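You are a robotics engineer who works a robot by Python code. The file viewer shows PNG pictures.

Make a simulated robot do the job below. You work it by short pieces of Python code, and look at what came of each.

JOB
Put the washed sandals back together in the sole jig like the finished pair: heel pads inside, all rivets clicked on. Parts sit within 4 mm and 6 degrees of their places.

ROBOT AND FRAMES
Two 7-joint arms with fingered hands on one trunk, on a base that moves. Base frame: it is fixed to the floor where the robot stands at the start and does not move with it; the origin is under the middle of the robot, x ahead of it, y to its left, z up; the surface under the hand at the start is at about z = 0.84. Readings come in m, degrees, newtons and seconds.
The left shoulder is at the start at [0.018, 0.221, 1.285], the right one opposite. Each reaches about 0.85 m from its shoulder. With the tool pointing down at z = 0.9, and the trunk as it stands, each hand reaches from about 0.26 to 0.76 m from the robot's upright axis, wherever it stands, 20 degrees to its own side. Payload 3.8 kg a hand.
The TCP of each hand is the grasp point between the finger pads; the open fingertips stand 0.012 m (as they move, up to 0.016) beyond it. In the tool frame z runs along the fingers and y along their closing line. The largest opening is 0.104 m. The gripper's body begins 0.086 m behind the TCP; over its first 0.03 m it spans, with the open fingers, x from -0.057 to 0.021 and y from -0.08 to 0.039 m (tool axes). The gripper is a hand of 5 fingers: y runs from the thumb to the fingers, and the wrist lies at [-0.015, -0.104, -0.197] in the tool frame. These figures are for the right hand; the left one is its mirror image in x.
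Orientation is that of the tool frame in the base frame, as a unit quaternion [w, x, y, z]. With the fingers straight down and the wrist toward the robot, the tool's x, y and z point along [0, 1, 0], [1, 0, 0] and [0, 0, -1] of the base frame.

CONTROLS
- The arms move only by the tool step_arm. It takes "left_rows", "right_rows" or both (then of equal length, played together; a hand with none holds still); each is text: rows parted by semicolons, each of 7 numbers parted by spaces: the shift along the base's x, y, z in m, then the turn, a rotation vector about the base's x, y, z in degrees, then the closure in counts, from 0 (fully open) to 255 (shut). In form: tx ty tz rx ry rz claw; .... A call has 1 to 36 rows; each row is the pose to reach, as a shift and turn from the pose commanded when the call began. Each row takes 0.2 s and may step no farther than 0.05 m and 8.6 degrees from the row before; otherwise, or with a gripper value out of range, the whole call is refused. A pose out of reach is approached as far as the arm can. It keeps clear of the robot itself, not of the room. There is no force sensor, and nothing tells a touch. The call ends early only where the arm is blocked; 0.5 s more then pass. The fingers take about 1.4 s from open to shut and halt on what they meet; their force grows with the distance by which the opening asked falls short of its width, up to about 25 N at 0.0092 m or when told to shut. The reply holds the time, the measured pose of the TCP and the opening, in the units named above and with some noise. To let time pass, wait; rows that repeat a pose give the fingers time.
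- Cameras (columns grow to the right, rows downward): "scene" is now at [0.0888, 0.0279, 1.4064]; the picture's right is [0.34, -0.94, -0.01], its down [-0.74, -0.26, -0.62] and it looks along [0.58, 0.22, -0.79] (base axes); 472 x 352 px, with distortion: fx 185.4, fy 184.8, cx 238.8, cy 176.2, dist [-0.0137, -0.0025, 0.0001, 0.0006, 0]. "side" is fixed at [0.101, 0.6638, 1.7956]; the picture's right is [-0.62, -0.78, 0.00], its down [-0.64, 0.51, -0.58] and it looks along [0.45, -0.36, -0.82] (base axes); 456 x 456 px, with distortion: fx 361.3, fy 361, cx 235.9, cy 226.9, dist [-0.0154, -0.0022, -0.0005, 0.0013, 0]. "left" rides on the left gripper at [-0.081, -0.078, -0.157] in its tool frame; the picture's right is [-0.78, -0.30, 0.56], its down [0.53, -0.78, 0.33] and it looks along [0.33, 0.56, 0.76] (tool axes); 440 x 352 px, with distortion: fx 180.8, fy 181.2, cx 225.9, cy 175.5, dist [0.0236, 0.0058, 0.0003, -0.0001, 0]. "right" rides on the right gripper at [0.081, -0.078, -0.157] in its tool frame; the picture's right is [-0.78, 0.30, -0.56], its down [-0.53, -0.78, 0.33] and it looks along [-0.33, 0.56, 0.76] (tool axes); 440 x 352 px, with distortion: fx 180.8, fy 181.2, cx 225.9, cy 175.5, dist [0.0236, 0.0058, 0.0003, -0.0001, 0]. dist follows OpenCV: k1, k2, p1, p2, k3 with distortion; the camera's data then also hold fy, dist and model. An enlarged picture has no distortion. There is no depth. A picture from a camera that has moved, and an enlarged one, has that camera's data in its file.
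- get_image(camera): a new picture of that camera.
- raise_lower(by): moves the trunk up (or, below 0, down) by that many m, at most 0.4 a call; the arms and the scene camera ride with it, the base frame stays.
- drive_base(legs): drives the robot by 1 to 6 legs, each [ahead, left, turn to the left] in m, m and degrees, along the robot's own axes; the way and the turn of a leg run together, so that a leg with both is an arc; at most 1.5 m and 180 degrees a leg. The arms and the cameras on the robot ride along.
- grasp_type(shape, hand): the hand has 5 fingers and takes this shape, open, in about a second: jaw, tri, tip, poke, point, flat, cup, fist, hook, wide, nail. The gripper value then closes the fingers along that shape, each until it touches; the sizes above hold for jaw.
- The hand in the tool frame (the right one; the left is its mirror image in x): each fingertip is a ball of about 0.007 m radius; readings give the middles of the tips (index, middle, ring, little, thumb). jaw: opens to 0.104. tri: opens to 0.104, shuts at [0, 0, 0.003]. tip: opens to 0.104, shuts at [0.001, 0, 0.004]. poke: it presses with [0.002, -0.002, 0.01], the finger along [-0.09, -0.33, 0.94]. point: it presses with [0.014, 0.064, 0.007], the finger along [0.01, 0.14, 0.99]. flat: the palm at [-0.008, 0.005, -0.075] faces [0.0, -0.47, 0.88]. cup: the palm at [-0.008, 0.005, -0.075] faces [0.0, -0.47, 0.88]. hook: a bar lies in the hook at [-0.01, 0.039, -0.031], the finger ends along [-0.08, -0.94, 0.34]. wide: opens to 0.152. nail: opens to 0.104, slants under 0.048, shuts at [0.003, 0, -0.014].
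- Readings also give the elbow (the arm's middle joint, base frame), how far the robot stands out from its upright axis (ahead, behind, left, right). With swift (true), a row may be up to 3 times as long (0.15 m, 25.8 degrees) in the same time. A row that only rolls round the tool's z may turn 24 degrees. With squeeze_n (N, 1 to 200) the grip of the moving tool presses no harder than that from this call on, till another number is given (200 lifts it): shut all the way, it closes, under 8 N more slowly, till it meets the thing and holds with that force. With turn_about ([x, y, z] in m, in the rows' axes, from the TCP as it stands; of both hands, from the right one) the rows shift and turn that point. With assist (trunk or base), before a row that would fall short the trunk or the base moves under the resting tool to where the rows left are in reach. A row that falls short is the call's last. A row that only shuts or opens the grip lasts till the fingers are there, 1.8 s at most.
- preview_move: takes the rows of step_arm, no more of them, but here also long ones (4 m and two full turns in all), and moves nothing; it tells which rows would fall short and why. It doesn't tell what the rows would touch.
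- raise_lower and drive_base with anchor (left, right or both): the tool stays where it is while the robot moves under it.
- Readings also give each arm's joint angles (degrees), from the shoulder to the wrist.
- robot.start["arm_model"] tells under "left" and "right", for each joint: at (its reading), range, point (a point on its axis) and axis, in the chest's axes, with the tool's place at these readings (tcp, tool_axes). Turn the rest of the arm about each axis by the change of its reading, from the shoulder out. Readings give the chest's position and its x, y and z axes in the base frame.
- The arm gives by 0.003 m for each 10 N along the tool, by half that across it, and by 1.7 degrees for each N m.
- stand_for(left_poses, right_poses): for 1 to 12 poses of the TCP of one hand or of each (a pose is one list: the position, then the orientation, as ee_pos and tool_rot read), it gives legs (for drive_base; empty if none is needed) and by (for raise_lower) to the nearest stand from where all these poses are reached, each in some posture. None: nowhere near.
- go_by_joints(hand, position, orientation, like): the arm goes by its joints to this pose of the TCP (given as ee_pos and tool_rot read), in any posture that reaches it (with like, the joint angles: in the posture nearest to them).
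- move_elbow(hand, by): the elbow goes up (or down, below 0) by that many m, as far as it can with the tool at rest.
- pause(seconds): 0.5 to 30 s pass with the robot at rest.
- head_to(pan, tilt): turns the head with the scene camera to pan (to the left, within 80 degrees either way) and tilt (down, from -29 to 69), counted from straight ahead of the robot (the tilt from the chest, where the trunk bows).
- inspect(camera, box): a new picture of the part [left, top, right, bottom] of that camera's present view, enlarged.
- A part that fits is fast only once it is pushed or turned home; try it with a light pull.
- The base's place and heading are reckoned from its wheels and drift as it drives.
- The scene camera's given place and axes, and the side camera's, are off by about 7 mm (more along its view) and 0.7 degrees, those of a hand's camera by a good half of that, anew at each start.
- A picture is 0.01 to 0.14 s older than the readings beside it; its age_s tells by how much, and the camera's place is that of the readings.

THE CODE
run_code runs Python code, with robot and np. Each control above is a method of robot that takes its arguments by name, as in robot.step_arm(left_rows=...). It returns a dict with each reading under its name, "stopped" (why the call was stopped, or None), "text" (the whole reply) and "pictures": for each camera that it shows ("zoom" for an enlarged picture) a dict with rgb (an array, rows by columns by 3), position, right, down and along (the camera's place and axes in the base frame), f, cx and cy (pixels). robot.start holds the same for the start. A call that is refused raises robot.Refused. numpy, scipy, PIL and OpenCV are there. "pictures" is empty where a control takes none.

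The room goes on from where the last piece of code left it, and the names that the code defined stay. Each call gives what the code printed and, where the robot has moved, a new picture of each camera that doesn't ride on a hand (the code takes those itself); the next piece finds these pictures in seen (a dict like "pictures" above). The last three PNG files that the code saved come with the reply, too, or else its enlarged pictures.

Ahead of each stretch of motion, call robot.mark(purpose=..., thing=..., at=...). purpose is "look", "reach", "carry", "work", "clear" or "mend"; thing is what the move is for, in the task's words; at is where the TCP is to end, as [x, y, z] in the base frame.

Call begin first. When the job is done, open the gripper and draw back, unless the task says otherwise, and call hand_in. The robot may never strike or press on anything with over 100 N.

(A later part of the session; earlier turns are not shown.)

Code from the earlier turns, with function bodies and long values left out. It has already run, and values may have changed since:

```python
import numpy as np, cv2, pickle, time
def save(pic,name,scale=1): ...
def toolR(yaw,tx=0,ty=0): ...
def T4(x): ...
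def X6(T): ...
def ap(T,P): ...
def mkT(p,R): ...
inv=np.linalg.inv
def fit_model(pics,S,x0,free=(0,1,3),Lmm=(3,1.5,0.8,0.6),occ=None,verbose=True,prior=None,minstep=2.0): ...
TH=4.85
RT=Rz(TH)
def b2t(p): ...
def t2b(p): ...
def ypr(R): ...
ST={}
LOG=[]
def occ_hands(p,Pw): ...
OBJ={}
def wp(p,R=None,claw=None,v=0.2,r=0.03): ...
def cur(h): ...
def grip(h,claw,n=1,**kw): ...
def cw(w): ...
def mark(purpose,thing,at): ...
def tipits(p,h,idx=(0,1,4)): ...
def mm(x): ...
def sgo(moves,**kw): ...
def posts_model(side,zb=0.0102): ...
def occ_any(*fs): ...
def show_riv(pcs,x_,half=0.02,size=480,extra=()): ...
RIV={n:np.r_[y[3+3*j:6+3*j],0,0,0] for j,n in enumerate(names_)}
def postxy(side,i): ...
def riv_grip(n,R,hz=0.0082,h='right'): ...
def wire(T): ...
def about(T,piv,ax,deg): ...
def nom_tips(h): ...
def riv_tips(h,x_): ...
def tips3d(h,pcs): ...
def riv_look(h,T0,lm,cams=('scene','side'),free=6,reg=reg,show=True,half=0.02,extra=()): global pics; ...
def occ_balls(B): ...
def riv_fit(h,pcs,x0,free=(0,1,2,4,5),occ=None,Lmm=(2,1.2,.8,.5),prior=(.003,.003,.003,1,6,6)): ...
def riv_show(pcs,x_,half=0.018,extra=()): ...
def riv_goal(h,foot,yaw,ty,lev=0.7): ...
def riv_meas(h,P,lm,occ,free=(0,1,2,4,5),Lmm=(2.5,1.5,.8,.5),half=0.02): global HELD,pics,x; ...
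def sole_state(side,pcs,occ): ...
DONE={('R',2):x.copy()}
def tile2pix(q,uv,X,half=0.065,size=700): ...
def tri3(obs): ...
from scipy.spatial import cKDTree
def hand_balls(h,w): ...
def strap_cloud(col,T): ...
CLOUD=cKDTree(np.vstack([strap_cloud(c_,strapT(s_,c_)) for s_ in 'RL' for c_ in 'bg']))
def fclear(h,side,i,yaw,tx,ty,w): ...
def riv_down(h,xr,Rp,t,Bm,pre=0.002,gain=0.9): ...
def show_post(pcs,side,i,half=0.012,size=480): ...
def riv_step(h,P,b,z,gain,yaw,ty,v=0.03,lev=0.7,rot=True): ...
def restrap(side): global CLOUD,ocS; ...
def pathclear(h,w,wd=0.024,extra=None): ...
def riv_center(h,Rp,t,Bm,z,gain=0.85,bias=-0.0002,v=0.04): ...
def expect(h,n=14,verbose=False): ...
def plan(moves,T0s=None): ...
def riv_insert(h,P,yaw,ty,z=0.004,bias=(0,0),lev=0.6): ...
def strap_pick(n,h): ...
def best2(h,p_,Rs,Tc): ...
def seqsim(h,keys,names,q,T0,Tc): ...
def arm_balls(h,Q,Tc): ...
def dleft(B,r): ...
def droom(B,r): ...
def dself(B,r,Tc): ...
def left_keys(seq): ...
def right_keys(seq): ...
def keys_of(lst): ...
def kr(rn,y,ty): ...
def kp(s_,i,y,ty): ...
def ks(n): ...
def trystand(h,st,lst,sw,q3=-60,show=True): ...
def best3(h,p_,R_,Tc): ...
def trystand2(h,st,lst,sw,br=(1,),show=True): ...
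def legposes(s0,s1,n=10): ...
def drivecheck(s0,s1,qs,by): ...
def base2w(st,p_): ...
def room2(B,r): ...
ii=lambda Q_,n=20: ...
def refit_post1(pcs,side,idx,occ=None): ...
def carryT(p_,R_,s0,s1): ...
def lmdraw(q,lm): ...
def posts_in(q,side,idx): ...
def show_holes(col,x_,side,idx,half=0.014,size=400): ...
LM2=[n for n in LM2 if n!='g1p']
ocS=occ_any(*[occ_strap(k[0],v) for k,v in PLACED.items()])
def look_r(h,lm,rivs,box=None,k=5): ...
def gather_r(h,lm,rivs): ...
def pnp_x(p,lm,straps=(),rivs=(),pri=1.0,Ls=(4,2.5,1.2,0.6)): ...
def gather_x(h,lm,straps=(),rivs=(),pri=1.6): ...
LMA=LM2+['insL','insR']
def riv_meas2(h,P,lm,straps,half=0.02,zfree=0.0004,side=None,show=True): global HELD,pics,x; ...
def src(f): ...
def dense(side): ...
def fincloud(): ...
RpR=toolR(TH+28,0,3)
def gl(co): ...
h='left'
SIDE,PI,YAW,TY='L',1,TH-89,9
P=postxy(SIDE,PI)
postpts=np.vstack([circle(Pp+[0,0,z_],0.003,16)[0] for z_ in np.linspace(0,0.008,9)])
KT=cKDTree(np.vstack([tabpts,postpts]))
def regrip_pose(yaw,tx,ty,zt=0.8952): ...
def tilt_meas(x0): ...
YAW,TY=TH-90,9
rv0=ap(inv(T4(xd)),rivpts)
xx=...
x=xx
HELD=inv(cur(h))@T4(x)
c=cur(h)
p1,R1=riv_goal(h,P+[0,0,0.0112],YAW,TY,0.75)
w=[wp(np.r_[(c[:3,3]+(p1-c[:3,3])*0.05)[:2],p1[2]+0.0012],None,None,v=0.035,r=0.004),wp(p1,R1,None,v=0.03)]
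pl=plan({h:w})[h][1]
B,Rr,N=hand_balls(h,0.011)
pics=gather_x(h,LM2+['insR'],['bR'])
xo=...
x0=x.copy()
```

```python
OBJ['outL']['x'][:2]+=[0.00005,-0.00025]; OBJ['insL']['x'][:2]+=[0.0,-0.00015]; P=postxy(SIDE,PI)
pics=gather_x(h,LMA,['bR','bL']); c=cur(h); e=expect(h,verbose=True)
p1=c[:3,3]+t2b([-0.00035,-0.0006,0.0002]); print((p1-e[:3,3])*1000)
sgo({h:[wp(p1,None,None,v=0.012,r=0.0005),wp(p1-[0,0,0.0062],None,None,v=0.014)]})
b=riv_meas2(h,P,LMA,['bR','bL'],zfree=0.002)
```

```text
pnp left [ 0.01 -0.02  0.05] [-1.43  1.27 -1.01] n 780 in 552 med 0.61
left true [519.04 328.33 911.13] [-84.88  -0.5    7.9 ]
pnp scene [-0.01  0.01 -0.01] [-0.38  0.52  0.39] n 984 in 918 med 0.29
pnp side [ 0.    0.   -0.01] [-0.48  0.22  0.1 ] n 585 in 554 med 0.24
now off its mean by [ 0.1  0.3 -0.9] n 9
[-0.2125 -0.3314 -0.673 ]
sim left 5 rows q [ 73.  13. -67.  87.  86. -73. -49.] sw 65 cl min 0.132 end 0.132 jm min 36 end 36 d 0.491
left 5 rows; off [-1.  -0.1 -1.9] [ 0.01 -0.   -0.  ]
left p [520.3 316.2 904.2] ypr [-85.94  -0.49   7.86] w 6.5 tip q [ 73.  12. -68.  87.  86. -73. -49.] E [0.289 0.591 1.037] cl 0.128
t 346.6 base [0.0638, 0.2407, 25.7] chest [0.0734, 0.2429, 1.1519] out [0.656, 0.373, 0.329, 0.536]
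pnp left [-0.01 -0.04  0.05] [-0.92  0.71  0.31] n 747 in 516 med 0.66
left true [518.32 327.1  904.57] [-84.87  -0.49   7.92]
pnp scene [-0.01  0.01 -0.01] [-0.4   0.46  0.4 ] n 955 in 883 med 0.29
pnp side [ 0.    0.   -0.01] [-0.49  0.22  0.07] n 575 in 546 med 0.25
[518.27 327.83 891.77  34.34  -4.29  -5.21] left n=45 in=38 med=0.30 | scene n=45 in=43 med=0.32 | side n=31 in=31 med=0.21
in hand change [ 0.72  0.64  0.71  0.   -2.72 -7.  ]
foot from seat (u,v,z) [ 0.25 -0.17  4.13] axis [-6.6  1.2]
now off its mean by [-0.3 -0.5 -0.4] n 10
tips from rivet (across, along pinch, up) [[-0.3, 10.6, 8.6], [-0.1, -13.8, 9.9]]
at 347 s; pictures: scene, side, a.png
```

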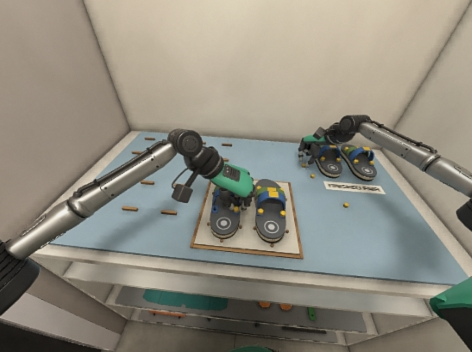

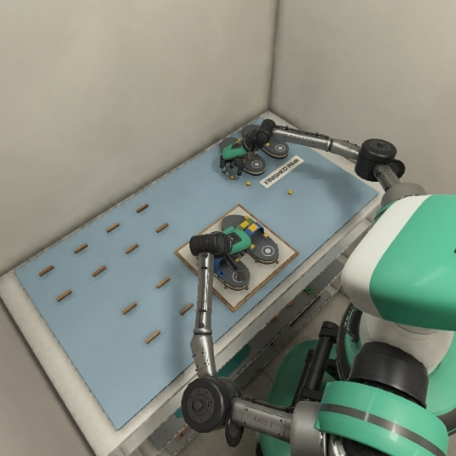

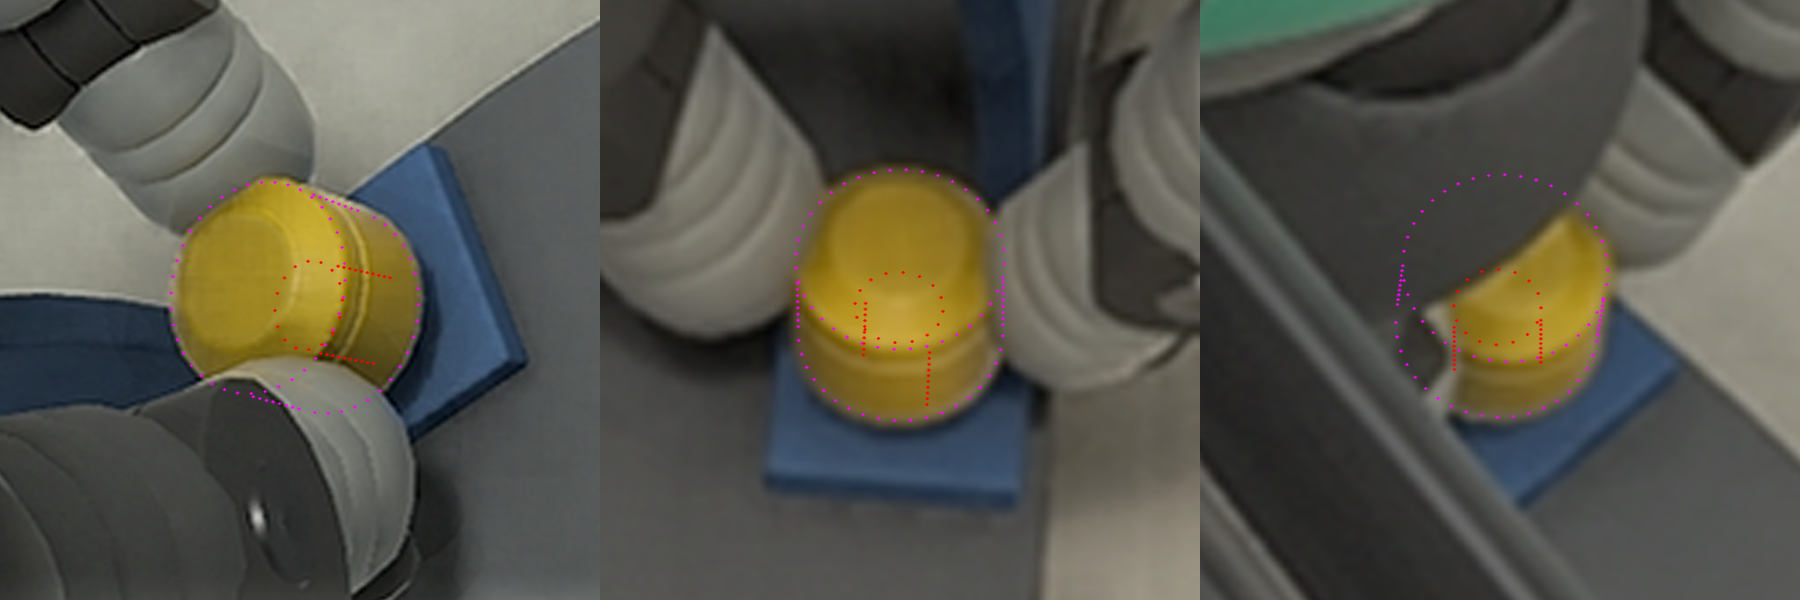

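```python
e=expect(h); c=cur(h); mark('work','rivet',e[:3,3]+[0,0,-0.004])
pxy=(c[:3,3]+t2b([0.0008,0.0002,0]))[:2]
sgo({h:[wp(np.r_[pxy,c[2,3]-0.001],None,None,v=0.012,r=0.0005),wp(np.r_[pxy,c[2,3]-b[2]-0.0036],None,None,v=0.015)]},squeeze_n=9)
LML=LM2+['insR']
b=riv_meas2(h,P,LMA,['bR','bL'],zfree=0.003); xi,d=sole_state('L',pics[1:],ocS)
```

```text
sim left 5 rows q [ 73.  13. -68.  87.  86. -72. -50.] sw 65 cl min 0.130 end 0.130 jm min 36 end 36 d 0.492
left 5 rows; off [ 0.1 -0.6  2.2] [-0.   -0.11  0.11]
left p [521.2 315.8 898.7] ypr [-85.83  -0.51   7.97] w 7.4 tip q [ 73.  12. -68.  86.  86. -72. -50.] E [0.287 0.585 1.033] cl 0.126
t 348.1 base [0.0638, 0.2407, 25.7] chest [0.0732, 0.2429, 1.1519] out [0.656, 0.373, 0.329, 0.536]
pnp left [ 0.06 -0.01  0.1 ] [-0.43  1.04 -0.65] n 728 in 495 med 0.63
left true [519.51 326.87 898.12] [-84.84  -0.51   8.02]
pnp scene [-0.01  0.01 -0.  ] [-0.46  0.5   0.43] n 926 in 878 med 0.28
pnp side [ 0.    0.   -0.01] [-0.38  0.13 -0.03] n 573 in 544 med 0.24
[518.36 327.98 888.03  34.38  -0.36  -0.76] left n=45 in=42 med=0.29 | scene n=44 in=41 med=0.21 | side n=32 in=30 med=0.32
in hand change [-1.12  0.39  2.72  0.    3.99  4.53]
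foot from seat (u,v,z) [ 0.35 -0.02  0.4 ] axis [-0.8 -0.1]
now off its mean by [ 0.3 -0.4  1.1] n 11
tips from rivet (across, along pinch, up) [[0.7, 9.9, 5.9], [0.9, -13.4, 7.2]]
[514.96 356.81 884.91   5.04  -0.26  -0.09] scene n=112 in=112 med=0.13 | side n=26 in=26 med=0.10
insole at the posts moved [[-0.1, -0.0, 0.1], [-0.2, -0.0, 0.4], [-0.1, -0.2, 0.2], [-0.2, -0.2, 0.5]]
at 348 s; pictures: scene, side, a.png
```

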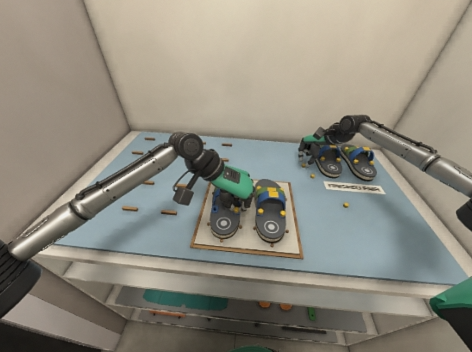

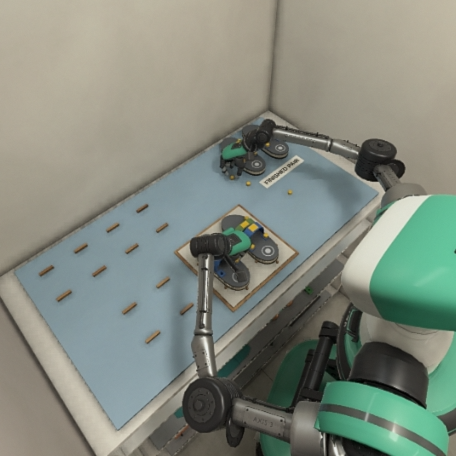

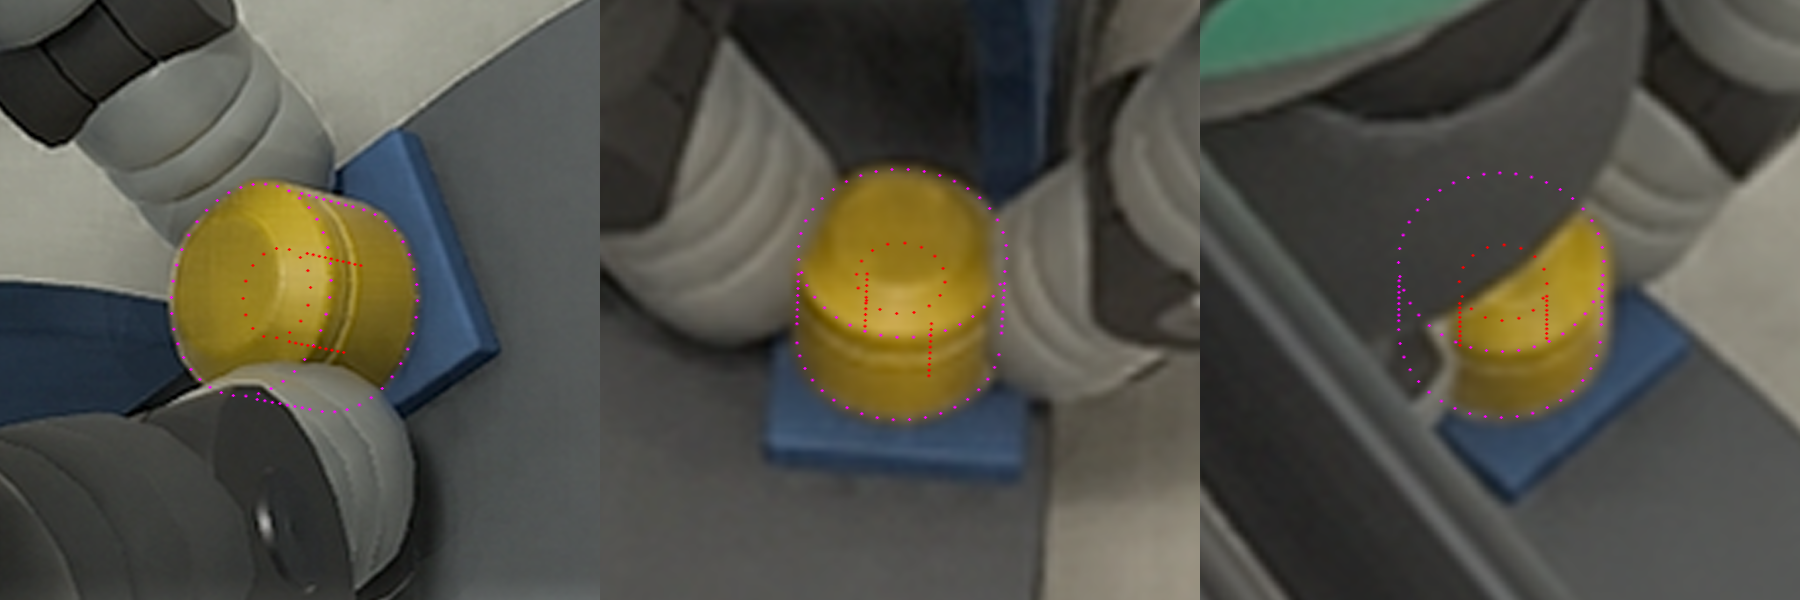

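```python
c=cur(h); zseat=c[2,3]; d0=d.copy(); b0=b.copy()
sgo({h:[wp(np.r_[(c[:3,3]+t2b([-0.0003,0.0002,0]))[:2],zseat+0.0050],None,None,v=0.02)]},squeeze_n=6)
b=riv_meas2(h,P,LML,['bR'],zfree=0.003); xi,d=sole_state('L',pics,ocS); print('rivet rose',(b-b0)[2]*1000,'sole rose',((d-d0)[:,2]*1000).round(1))
xi2,d2=sole_state('L',pics[1:],ocS)
```

```text
sim left 4 rows q [ 73.  13. -67.  87.  86. -72. -49.] sw 65 cl min 0.131 end 0.132 jm min 36 end 36 d 0.492
left 4 rows; off [-0.6  0.1 -1.5] [ 0.03  0.11 -0.14]
left p [520.2 316.1 902.2] ypr [-85.97  -0.46   7.86] w 5.9 tip q [ 73.  12. -68.  86.  86. -72. -49.] E [0.29  0.585 1.032] cl 0.127
t 349.3 base [0.0637, 0.2407, 25.7] chest [0.0735, 0.2429, 1.1519] out [0.656, 0.372, 0.329, 0.536]
pnp left [ 0.03 -0.05  0.06] [ 0.04  1.09 -1.26] n 455 in 375 med 0.50
left true [519.13 327.28 901.12] [-84.92  -0.49   7.93]
pnp scene [-0.01  0.01 -0.01] [-0.34  0.48  0.34] n 696 in 657 med 0.27
pnp side [ 0.    0.   -0.01] [-0.43  0.19  0.04] n 542 in 516 med 0.25
[517.6  328.06 889.13  34.29  -1.07   0.03] left n=53 in=48 med=0.34 | scene n=50 in=48 med=0.18 | side n=38 in=37 med=0.35
in hand change [-0.36 -0.33 -1.91  0.   -0.77  0.72]
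foot from seat (u,v,z) [-0.39  0.12  1.49] axis [-0.5  1. ]
now off its mean by [-0.   0.2 -1.9] n 12
tips from rivet (across, along pinch, up) [[1.1, 11.0, 7.8], [1.3, -14.0, 9.1]]
[514.59 356.89 885.41   4.63  -0.81   0.09] left n=140 in=99 med=0.41 | scene n=113 in=111 med=0.16 | side n=29 in=29 med=0.10
insole at the posts moved [[-0.3, 0.1, 0.3], [-0.8, 0.0, 1.1], [-0.2, -0.7, 0.1], [-0.8, -0.7, 1.1]]
rivet rose 1.0910130329757628 sole rose [ 0.2  0.8 -0.1  0.6]
[514.58 356.94 885.23   4.75  -0.83   0.22] scene n=114 in=112 med=0.13 | side n=29 in=29 med=0.10
insole at the posts moved [[-0.4, 0.1, 0.1], [-0.7, 0.1, 1.0], [-0.3, -0.4, -0.3], [-0.7, -0.5, 0.7]]
at 349 s; pictures: scene, side, a.png
```

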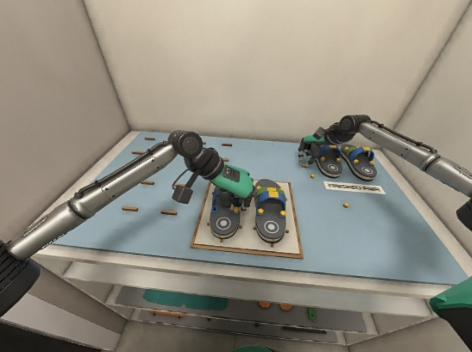

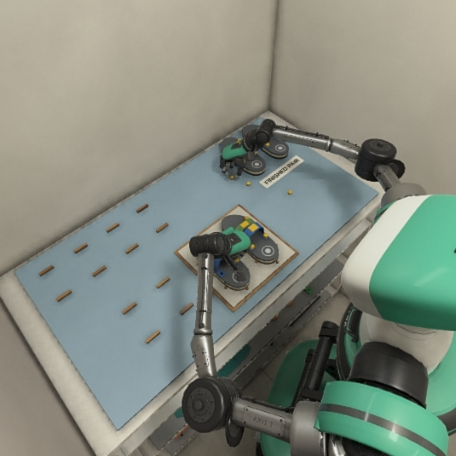

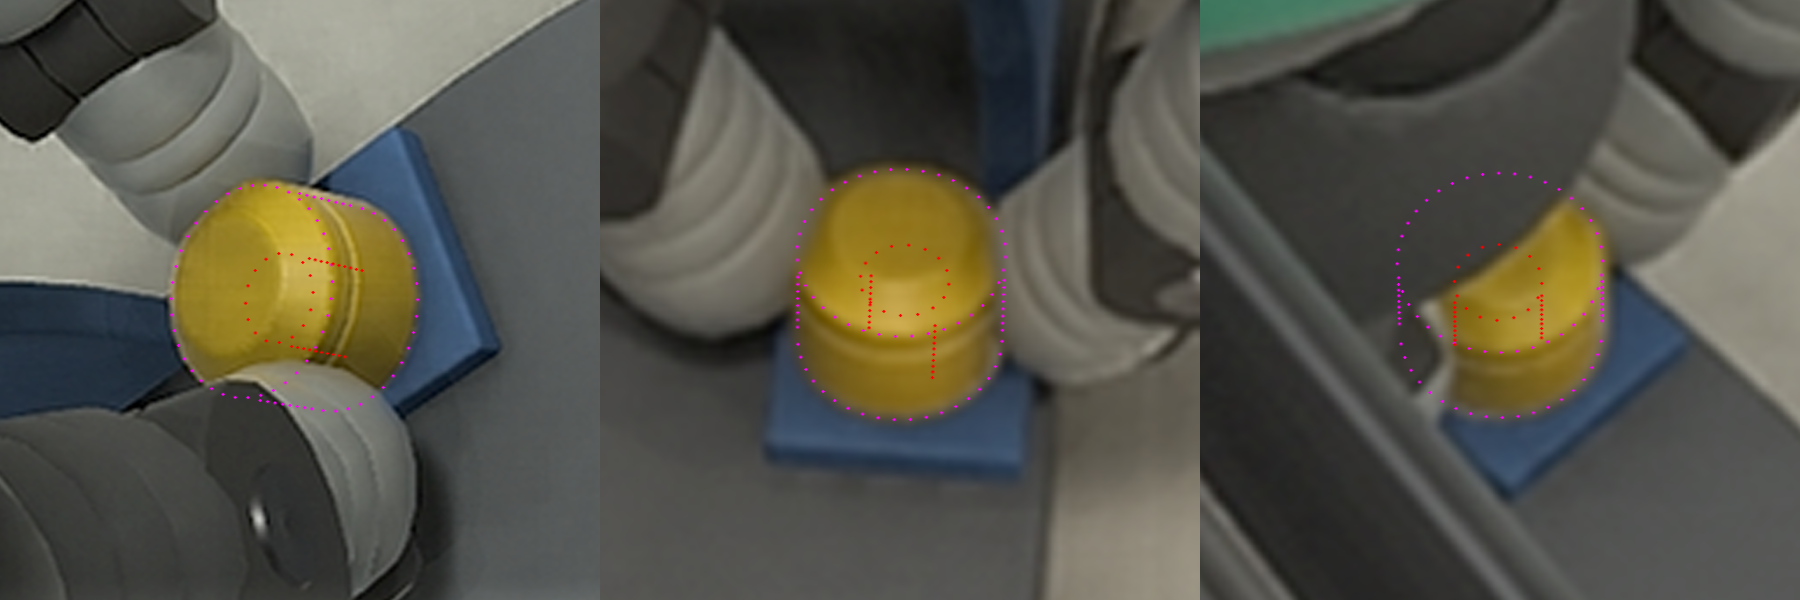

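```python
c=cur(h); e=expect(h)
sgo({h:[wp(np.r_[e[:2,3]+[0.0002,0],e[2,3]+0.0016],None,None,v=0.02)]})
b=riv_meas2(h,P,LML,['bR'],zfree=0.003); xi,d=sole_state('L',pics,ocS); print('rivet rose',(b-b0)[2]*1000,'sole rose',((d-d0)[:,2]*1000).round(1))
xi2,d2=sole_state('L',pics[1:],ocS)
```

```text
sim left 2 rows q [ 73.  13. -67.  87.  86. -73. -49.] sw 65 cl min 0.131 end 0.131 jm min 36 end 36 d 0.492
left 2 rows; off [ 0.7  0.7 -3.1] [ 0.04 -0.02 -0.04]
left p [521.1 316.7 902.6] ypr [-86.01  -0.43   7.89] w 5.7 tip q [ 73.  12. -67.  86.  86. -73. -49.] E [0.29  0.585 1.033] cl 0.127
t 350.0 base [0.0638, 0.2407, 25.7] chest [0.0737, 0.243, 1.1519] out [0.656, 0.373, 0.329, 0.536]
pnp left [ 0.1  -0.07 -0.01] [-0.05  0.64 -0.06] n 445 in 353 med 0.38
left true [519.85 327.14 902.76] [-84.95  -0.55   7.91]
pnp scene [-0.01  0.01 -0.01] [-0.33  0.47  0.35] n 692 in 659 med 0.27
pnp side [ 0.    0.   -0.01] [-0.41  0.15  0.01] n 551 in 520 med 0.28
[518.12 328.09 890.76  34.26  -1.42  -0.31] left n=52 in=45 med=0.41 | scene n=51 in=50 med=0.36 | side n=38 in=36 med=0.26
in hand change [-0.2   0.18 -0.    0.   -0.3  -0.4 ]
foot from seat (u,v,z) [0.12 0.11 3.13] axis [-1.   1.1]
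now off its mean by [ 0.4  0.  -1.7] n 13
tips from rivet (across, along pinch, up) [[1.3, 11.1, 7.8], [1.5, -13.8, 9.1]]
[514.85 356.76 886.15   5.02  -2.31   0.13] left n=120 in=87 med=0.28 | scene n=121 in=114 med=0.27 | side n=30 in=29 med=0.33
insole at the posts moved [[-0.2, -0.1, 0.3], [-0.3, -0.1, 2.7], [-0.2, -0.3, -0.0], [-0.3, -0.2, 2.7]]
rivet rose 2.729164634006631 sole rose [ 0.2  2.3 -0.3  2.1]
[514.54 356.66 886.24   5.17  -1.89   0.37] scene n=123 in=117 med=0.16 | side n=31 in=31 med=0.14
insole at the posts moved [[-0.6, -0.2, 0.6], [-0.6, -0.2, 2.5], [-0.6, -0.1, -0.1], [-0.6, -0.1, 2.1]]
at 350 s; pictures: scene, side, a.png
```

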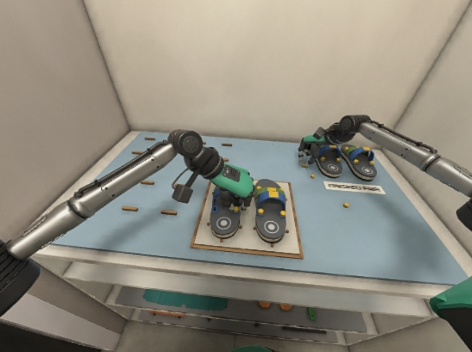

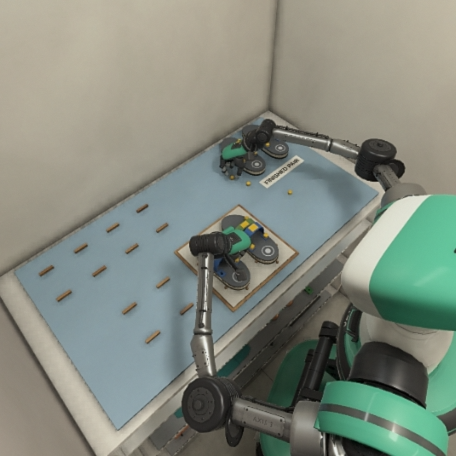

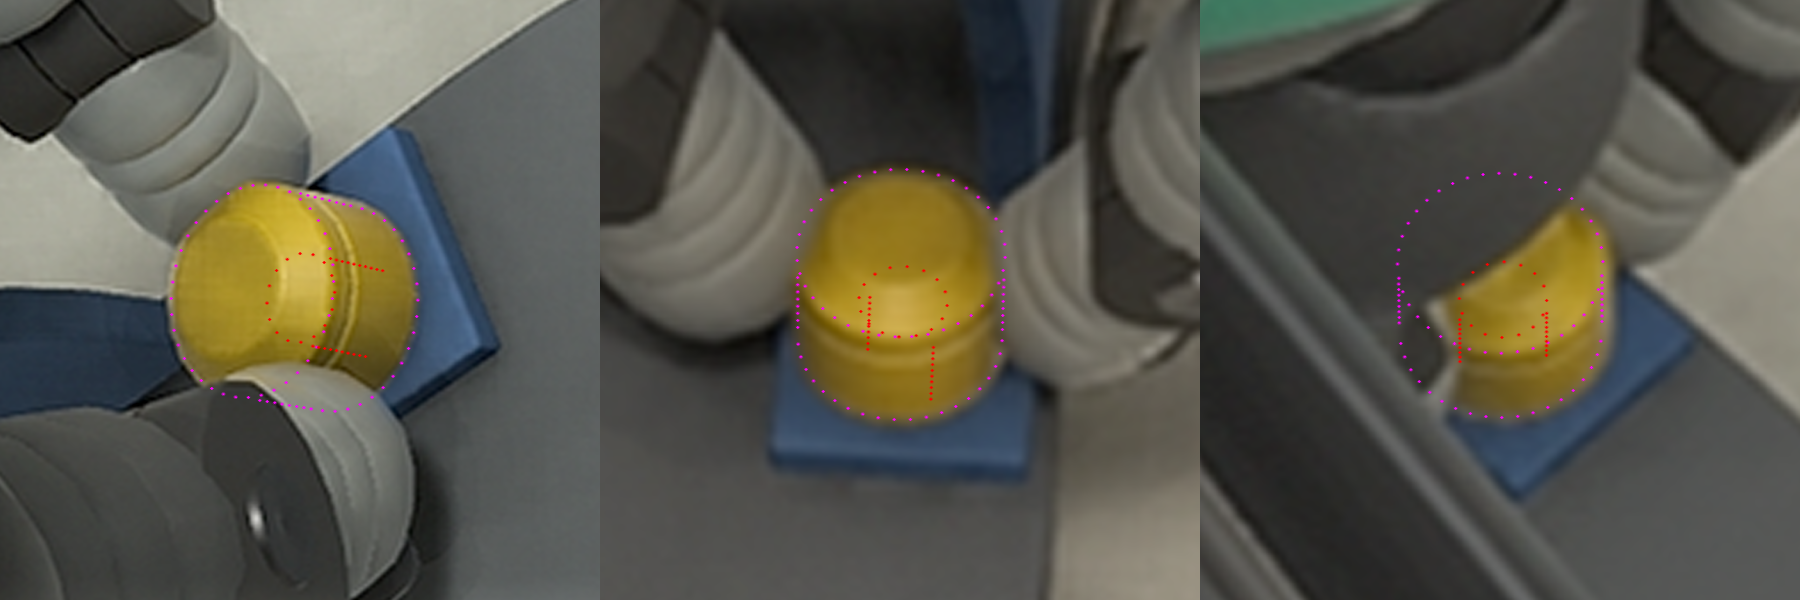

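```python
c=cur(h); e=expect(h)
sgo({h:[wp(e[:3,3]+[0.0002,0,-0.0038],None,None,v=0.015)]})
mark('clear','rivet',c[:3,3]+[0,0,0.07])
grip(h,cw(0.023))
pics=gather_x(h,LML,['bR']); xi,d=sole_state('L',pics,ocS)
x0=np.r_[P+d[PI],0,0,0]; x=riv_fit(h,pics,x0,occ=ocS,prior=(.001,.001,.0005,1,3,3)); print('from post',((x[:3]-x0[:3])@RT*1000).round(2)); t,Bm=riv_tips(h,x); riv_show(pics,x,0.025)
DONE[(SIDE,PI)]=x; RIV.pop('r1'); print(b2t(xi[:3])*1000,xi[3]-TH)
h='right'; RN='r7'; Rp=RpR
pics=gather_x(h,LM2,[],['r6']); expect(h,verbose=True)
x0=RIV[RN].copy(); x0[2]=0.851
xr=riv_fit(h,pics,x0,free=(0,1,2)); print(mm(xr-x0)); t,Bm=riv_tips(h,xr); tp=tips3d(h,pics); print('seen tips',(((tp-xr[:3])@Bm)*1000).round(1).tolist())
save(show_riv(pics,xr,0.03,600,tipits(pics[0],h,(0,4))),'b.png')
```

```text
sim left 3 rows q [ 73.  13. -67.  87.  86. -72. -49.] sw 65 cl min 0.131 end 0.131 jm min 36 end 36 d 0.492
left 3 rows; off [0.3 0.  0.9] [-0.12  0.01 -0.02]
left p [521.2 316.6 901.3] ypr [-86.02  -0.54   7.86] w 5.9 tip q [ 73.  12. -68.  86.  86. -72. -49.] E [0.288 0.586 1.035] cl 0.127
t 350.7 base [0.0638, 0.2407, 25.7] chest [0.0735, 0.2428, 1.1519] out [0.656, 0.372, 0.329, 0.536]
left w 22.1 [[-0.1, 18.9, 3.6], [7.4, -4.3, -47.6], [25.7, -6.2, -56.2], [35.7, -8.2, -63.7], [0.0, -18.8, 3.1]]
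pnp left [0.03 0.02 0.04] [ 0.43  0.14 -1.19] n 444 in 339 med 0.39
left true [520.49 327.07 899.89] [-84.93  -0.54   7.89]
pnp scene [-0.    0.01 -0.01] [-0.42  0.47  0.36] n 687 in 654 med 0.26
pnp side [ 0.    0.   -0.01] [-0.42  0.19  0.02] n 548 in 524 med 0.26
[515.14 356.87 884.27   4.8   -0.29   0.  ] left n=148 in=85 med=0.47 | scene n=111 in=111 med=0.20 | side n=30 in=30 med=0.37
insole at the posts moved [[0.2, 0.0, -0.6], [-0.2, 0.0, -0.3], [0.2, -0.4, -0.6], [-0.1, -0.5, -0.2]]
[518.04 328.03 888.14   0.     0.42  -0.81] left n=71 in=51 med=0.40 | scene n=71 in=71 med=0.26 | side n=50 in=39 med=0.34
from post [0.2  0.03 0.76]
tips from rivet (across, along pinch, up) [[2.0, 20.1, 7.6], [2.2, -17.6, 8.8]]
[543.4684 312.0336 884.2684] -0.04780349443693588
pnp right [ 0.02 -0.03 -0.02] [-0.57 -0.07  1.73] n 122 in 101 med 0.28
right true [809.51 118.   876.3 ] [33.01  0.1   2.97]
pnp scene [ 0.  0. -0.] [-0.43  0.39  0.39] n 257 in 257 med 0.16
pnp side [ 0.    0.   -0.01] [-0.33  0.11  0.  ] n 195 in 195 med 0.14
now off its mean by [ 0.  0. -0.] n 1
[810.51 116.53 850.83   0.     0.     0.  ] right n=55 in=50 med=0.42 | scene n=54 in=51 med=0.17 | side n=70 in=70 med=0.31
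[ 0.82 -0.24 -0.17  0.    0.    0.  ]
tips from rivet (across, along pinch, up) [[2.9, 18.2, 21.3], [2.4, -19.5, 22.8]]
tips in tool [[0.6, 18.4, 4.5], [0.1, -19.0, 4.1]]
seen tips [[2.6, 18.4, 21.0], [2.1, -19.1, 21.5]]
at 352 s; pictures: scene, side, a.png, b.png
```

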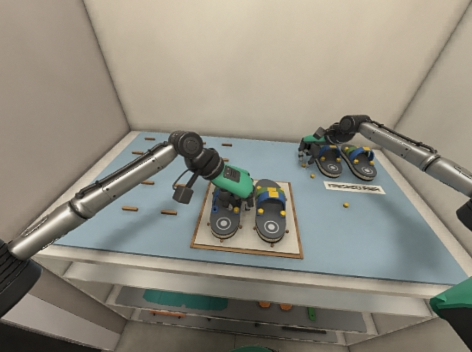

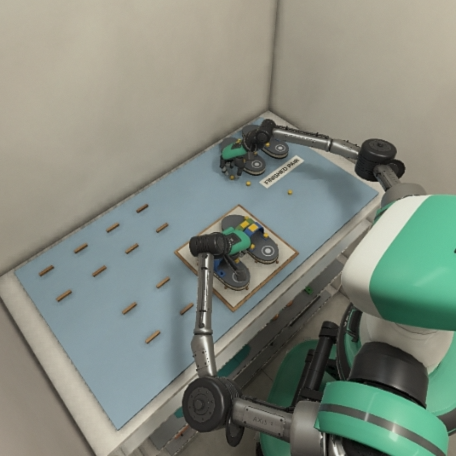

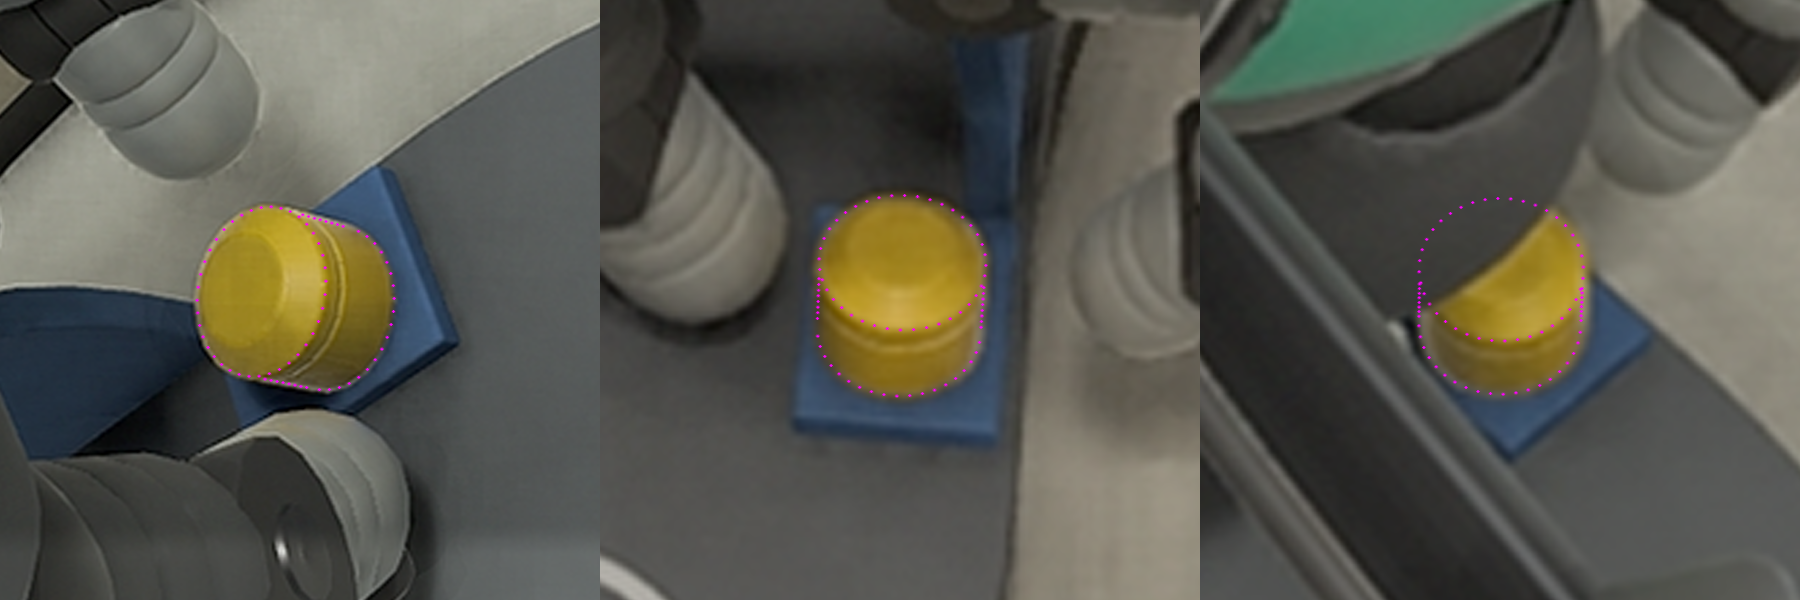

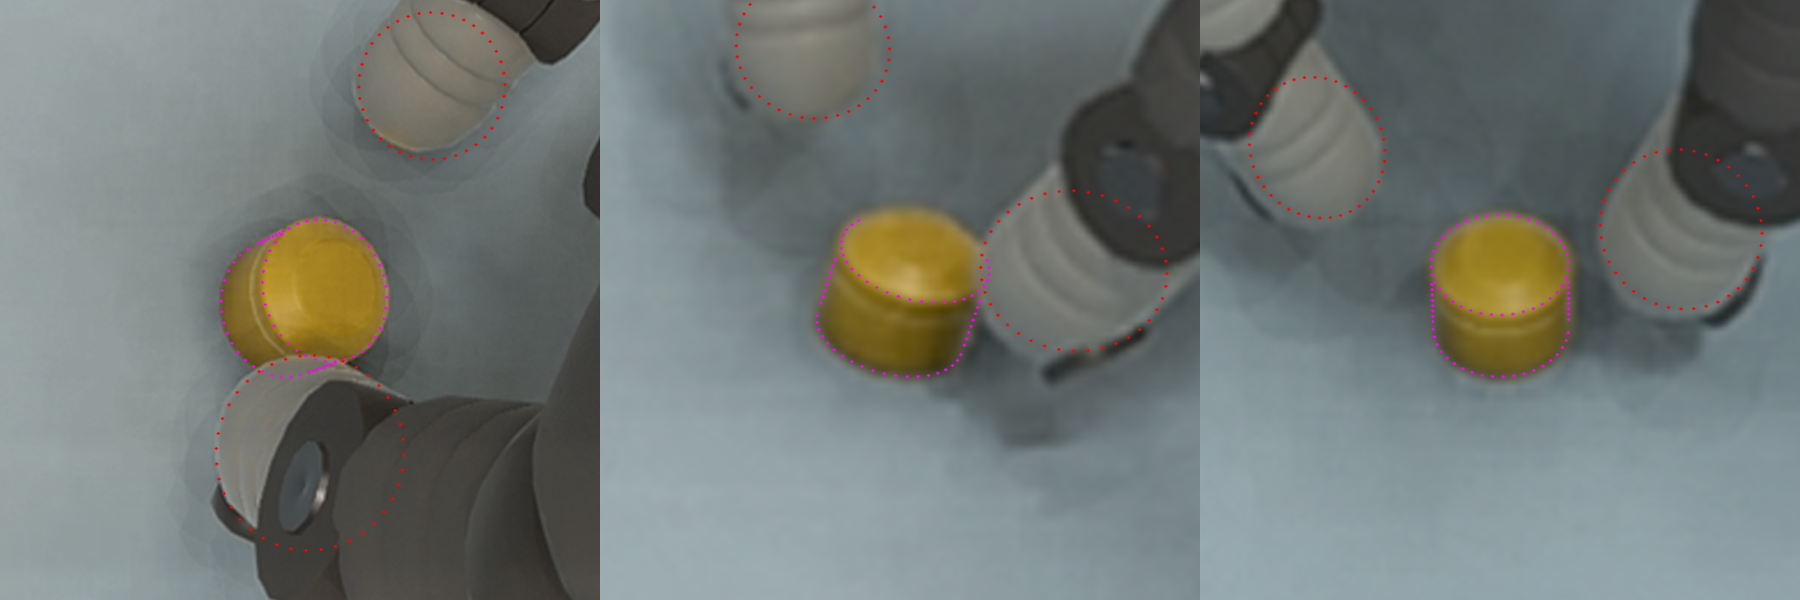

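```python
OBJ['insL']['x'][[0,1]]=xi[[0,1]]
cL=cur('left'); park=t2b([0.45,0.50,1.0])
wL=[wp(cL[:3,3]+t2b([-0.004,0,0.03]),None,None,v=0.1,r=0.01),wp(cL[:3,3]+t2b([-0.02,0.004,0.08]),None,None,v=0.16,r=0.03),wp(park,toolR(TH-72,0,5),None,v=0.24)]
pathclear('left',wL,0.023,ap(T4(DONE[('L',1)]),rv0))
t[:,0]-=0.00015
wR=riv_center(h,Rp,t,Bm,0.8630,gain=1.0,bias=0)
mark('reach','rivet',riv_grip(RN,Rp))
sgo({'left':wL,'right':wR})
pics=gather_x(h,LM2,[],['r6']); expect(h,verbose=True)
xr=riv_fit(h,pics,xr,free=(0,1,2)); print(mm(xr-x0)); t,Bm=riv_tips(h,xr); tp=tips3d(h,pics); print('seen tips',(((tp-xr[:3])@Bm)*1000).round(1).tolist()); riv_show(pics,xr,0.03,tipits(pics[0],h,(0,4)))
```

```text
clear [3.6, 6.8, 11.9, 35.8, 54.0, 73.7, 104.9, 137.7, 167.0, 174.2]
[[545, 282, 904], [543, 282, 920], [538, 283, 944], [527, 290, 972], [512, 327, 984], [496, 370, 988], [481, 414, 992], [465, 457, 996], [453, 492, 999], [450, 500, 1000]]
sim left 10 rows q [ 70.  51. -48. 112. 101. -82. -40.] sw 66 cl min 0.038 end 0.038 jm min 32 end 32 d 0.398
sim right 10 rows q [ 67.  66. -61.  72.  83. -50.  -3.] sw 78 cl min 0.121 end 0.121 jm min 64 end 65 d 0.536
left 10 rows; off [ 1.3 -1.9 -1.6] [-0.34  0.23 -0.08]
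right 10 rows; off [-0.9 -1.3  2.7] [-0.1   0.01  0.22]
left p [412.1 526.2 999.6] ypr [-68.26  -0.22   4.65] w 22.1 tip q [ 70.  50. -48. 112. 101. -83. -40.] E [0.151 0.719 1.067] cl 0.042
right p [807.9  99.  864. ] ypr [32.02  0.11  2.89] w 20.5 tip q [ 70.  66. -64.  72.  85. -49.  -4.] E [ 0.424 -0.15   1.088] cl 0.120
t 354.9 base [0.0638, 0.2407, 25.7] chest [0.0724, 0.2423, 1.151] out [0.656, 0.372, 0.511, 0.535]
pnp right [ 0.13 -0.05  0.05] [-0.5   0.53  0.49] n 120 in 83 med 0.50
right true [810.34 115.69 864.43] [33.17  0.02  3.  ]
pnp scene [-0.01  0.01 -0.01] [-0.42  0.48  0.38] n 279 in 279 med 0.14
pnp side [ 0.   -0.01 -0.01] [-0.24 -0.24 -0.28] n 236 in 236 med 0.16
now off its mean by [-0.2 -0.1  0.5] n 2
[810.27 116.81 851.12   0.     0.     0.  ] right n=71 in=60 med=0.47 | scene n=59 in=59 med=0.30 | side n=70 in=69 med=0.34
[0.58 0.03 0.12 0.   0.   0.  ]
tips from rivet (across, along pinch, up) [[0.2, 17.6, 9.2], [-0.3, -20.1, 10.7]]
tips in tool [[1.0, 18.0, 3.9], [0.8, -19.7, 2.4]]
seen tips [[0.2, 17.4, 9.5], [-0.1, -20.3, 11.0]]
at 355 s; pictures: scene, side, a.png
```

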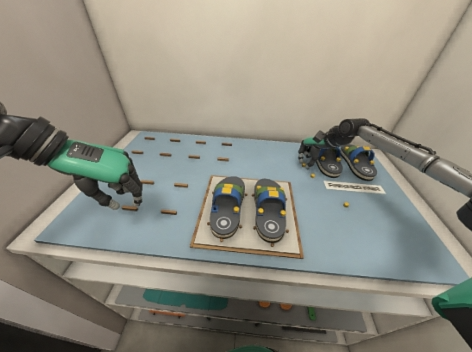

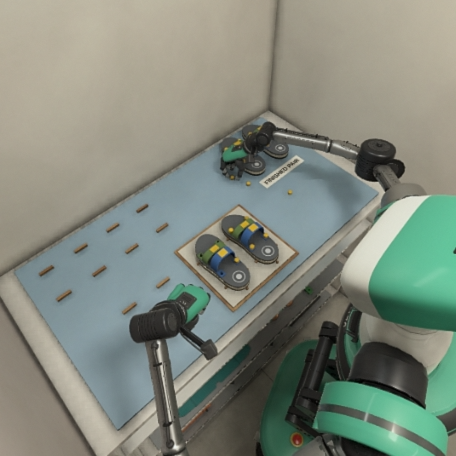

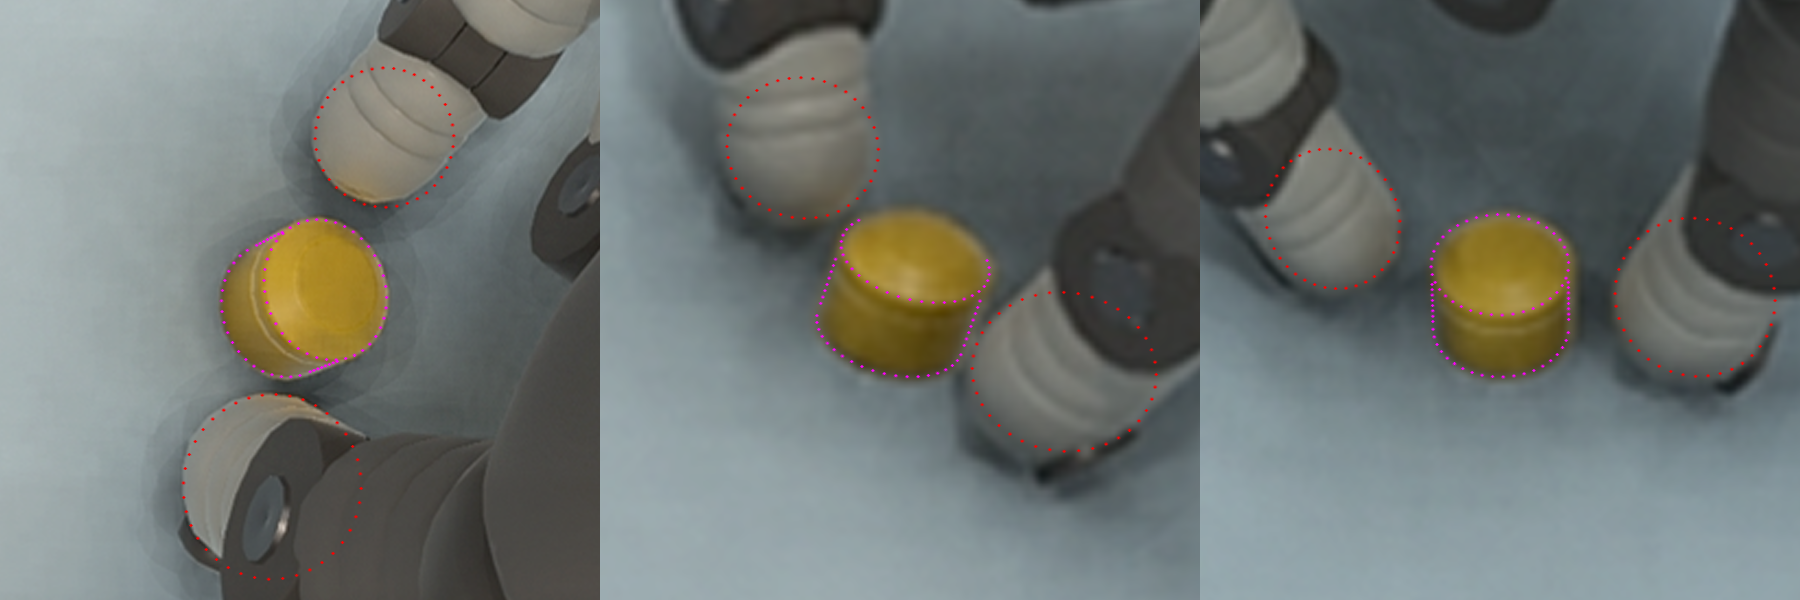

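```python
grip(h,255,squeeze_n=4)
pics=gather_x(h,LM2,[],['r6'])
x=riv_fit(h,pics,xr); print(mm(x-xr)); t,Bm=riv_tips(h,x); tp=tips3d(h,pics); print('seen tips',(((tp-x[:3])@Bm)*1000).round(1).tolist()); riv_show(pics,x,0.022)
```

```text
right w 8.4 [[0.6, 11.6, 3.7], [-9.4, -2.9, -51.7], [-25.0, -7.3, -59.7], [-36.1, -8.0, -65.8], [-0.5, -12.2, 3.2]]
pnp right [ 0.13 -0.05  0.05] [-0.45  0.54  0.53] n 120 in 84 med 0.50
right true [810.13 115.43 864.35] [33.15  0.06  2.97]
pnp scene [-0.01  0.01 -0.01] [-0.44  0.5   0.39] n 279 in 279 med 0.15
pnp side [ 0.   -0.01 -0.01] [-0.24 -0.24 -0.28] n 236 in 236 med 0.16
[809.38 116.75 851.25   0.    -1.3    0.84] right n=38 in=32 med=0.34 | scene n=35 in=31 med=0.17 | side n=44 in=39 med=0.15
[-0.9  -0.05  0.13  0.   -1.3   0.84]
tips from rivet (across, along pinch, up) [[-0.4, 11.5, 8.9], [-0.9, -12.3, 10.4]]
tips in tool [[1.6, 11.9, 2.9], [0.6, -11.6, 3.2]]
seen tips [[0.3, 11.8, 10.3], [-0.7, -11.7, 9.9]]
at 356 s; pictures: scene, side, a.png
```

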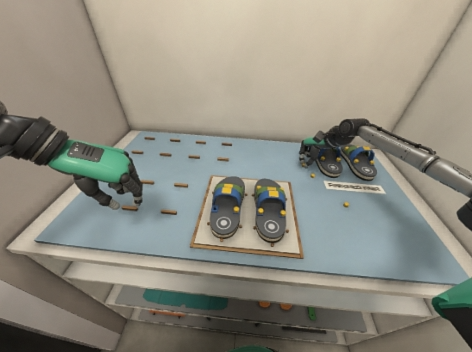

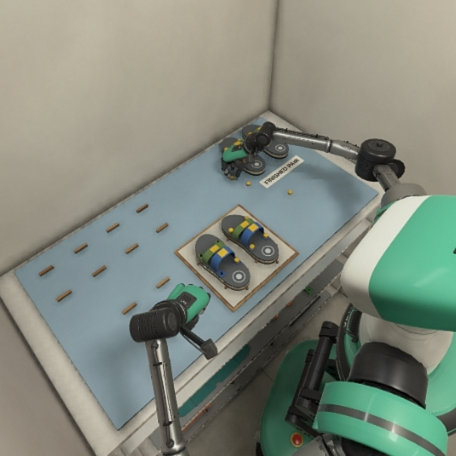

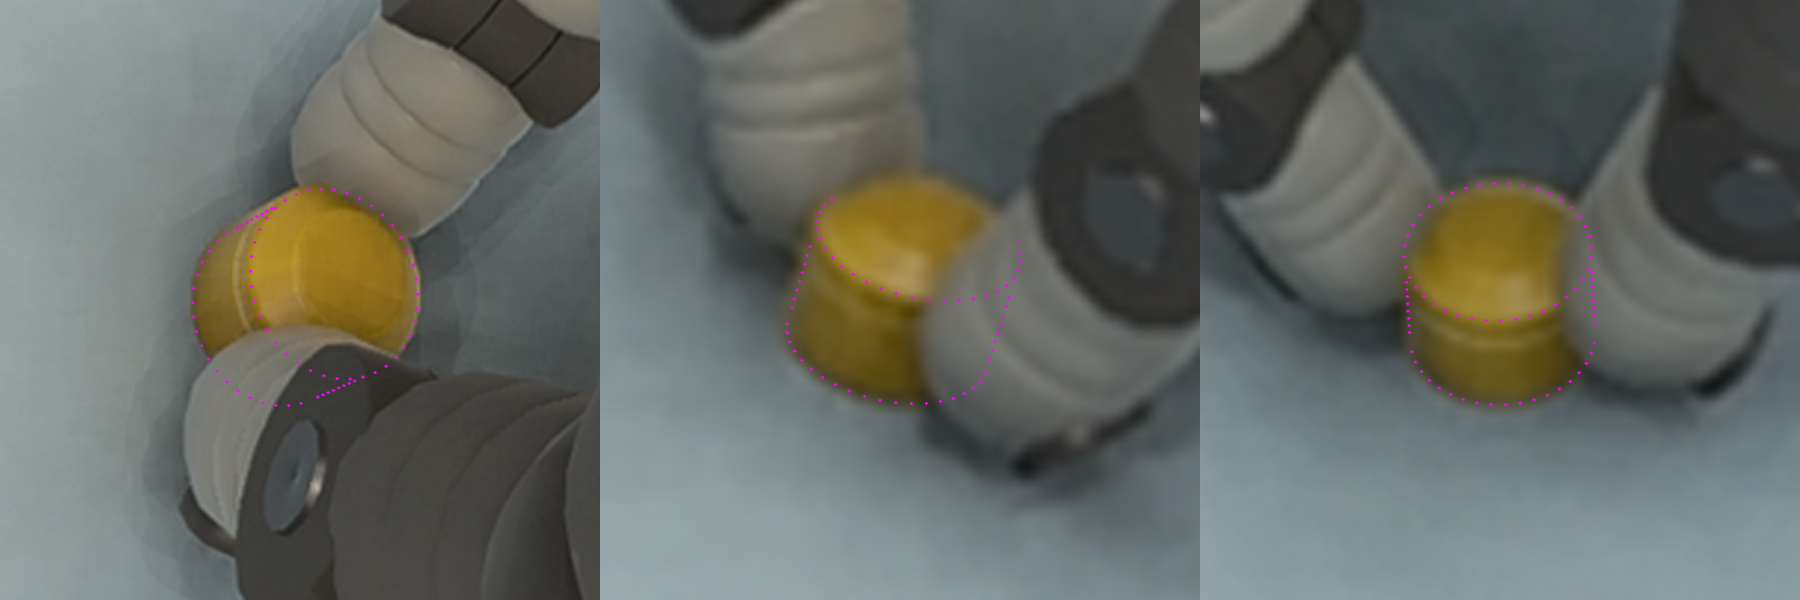

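```python
HELD=inv(cur(h))@T4(x); H0=HELD.copy(); SIDE,PI,YAW,TY='L',2,TH+90,3; P=postxy(SIDE,PI); c=cur(h)
mark('carry','rivet',riv_goal(h,P,YAW,TY,0.2)[0])
sgo({h:[wp(c[:3,3]+[0,0,0.009],None,None,v=0.022)]})
pics=gather_x(h,LM2,[],['r6']); x0=X6(cur(h)@HELD)
x=riv_fit(h,pics,x0); print('in hand change',mm(x-x0)); t,Bm=riv_tips(h,x); riv_show(pics,x,0.022); HELD=inv(cur(h))@T4(x); print(np.array(ST[h+'_fingertips'])[[0,1,4]]*1000)
```

```text
sim right 5 rows q [ 70.  67. -64.  73.  85. -50.  -3.] sw 79 cl min 0.122 end 0.122 jm min 65 end 65 d 0.535
right 5 rows; off [-0.3 -0.4 -1. ] [ 0.03  0.15 -0.12]
right p [807.4  98.4 871.8] ypr [31.87  0.27  2.97] w 8.7 tip q [ 70.  66. -64.  72.  85. -51.  -3.] E [ 0.424 -0.149  1.092] cl 0.119
t 357.5 base [0.0638, 0.2407, 25.7] chest [0.0724, 0.2423, 1.151] out [0.656, 0.373, 0.511, 0.536]
pnp right [ 0.04  0.07 -0.  ] [0.24 0.79 0.65] n 111 in 105 med 0.33
right true [810.71 114.84 872.64] [32.96  0.2   2.93]
pnp scene [-0.01  0.01 -0.01] [-0.41  0.49  0.35] n 279 in 279 med 0.14
pnp side [ 0.   -0.   -0.01] [-0.25 -0.16 -0.25] n 251 in 251 med 0.17
[809.27 115.87 859.79  -0.18  -4.3    2.15] right n=34 in=28 med=0.30 | scene n=34 in=29 med=0.40 | side n=41 in=31 med=0.40
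in hand change [-0.66 -0.27  0.25  0.   -2.89  1.22]
tips from rivet (across, along pinch, up) [[-0.5, 10.9, 8.7], [-1.0, -11.6, 10.2]]
[[  1.2  10.3   4.8]
 [ -7.5  -3.  -55.2]
 [ -0.5 -12.2   3.2]]
at 358 s; pictures: scene, side, a.png
```

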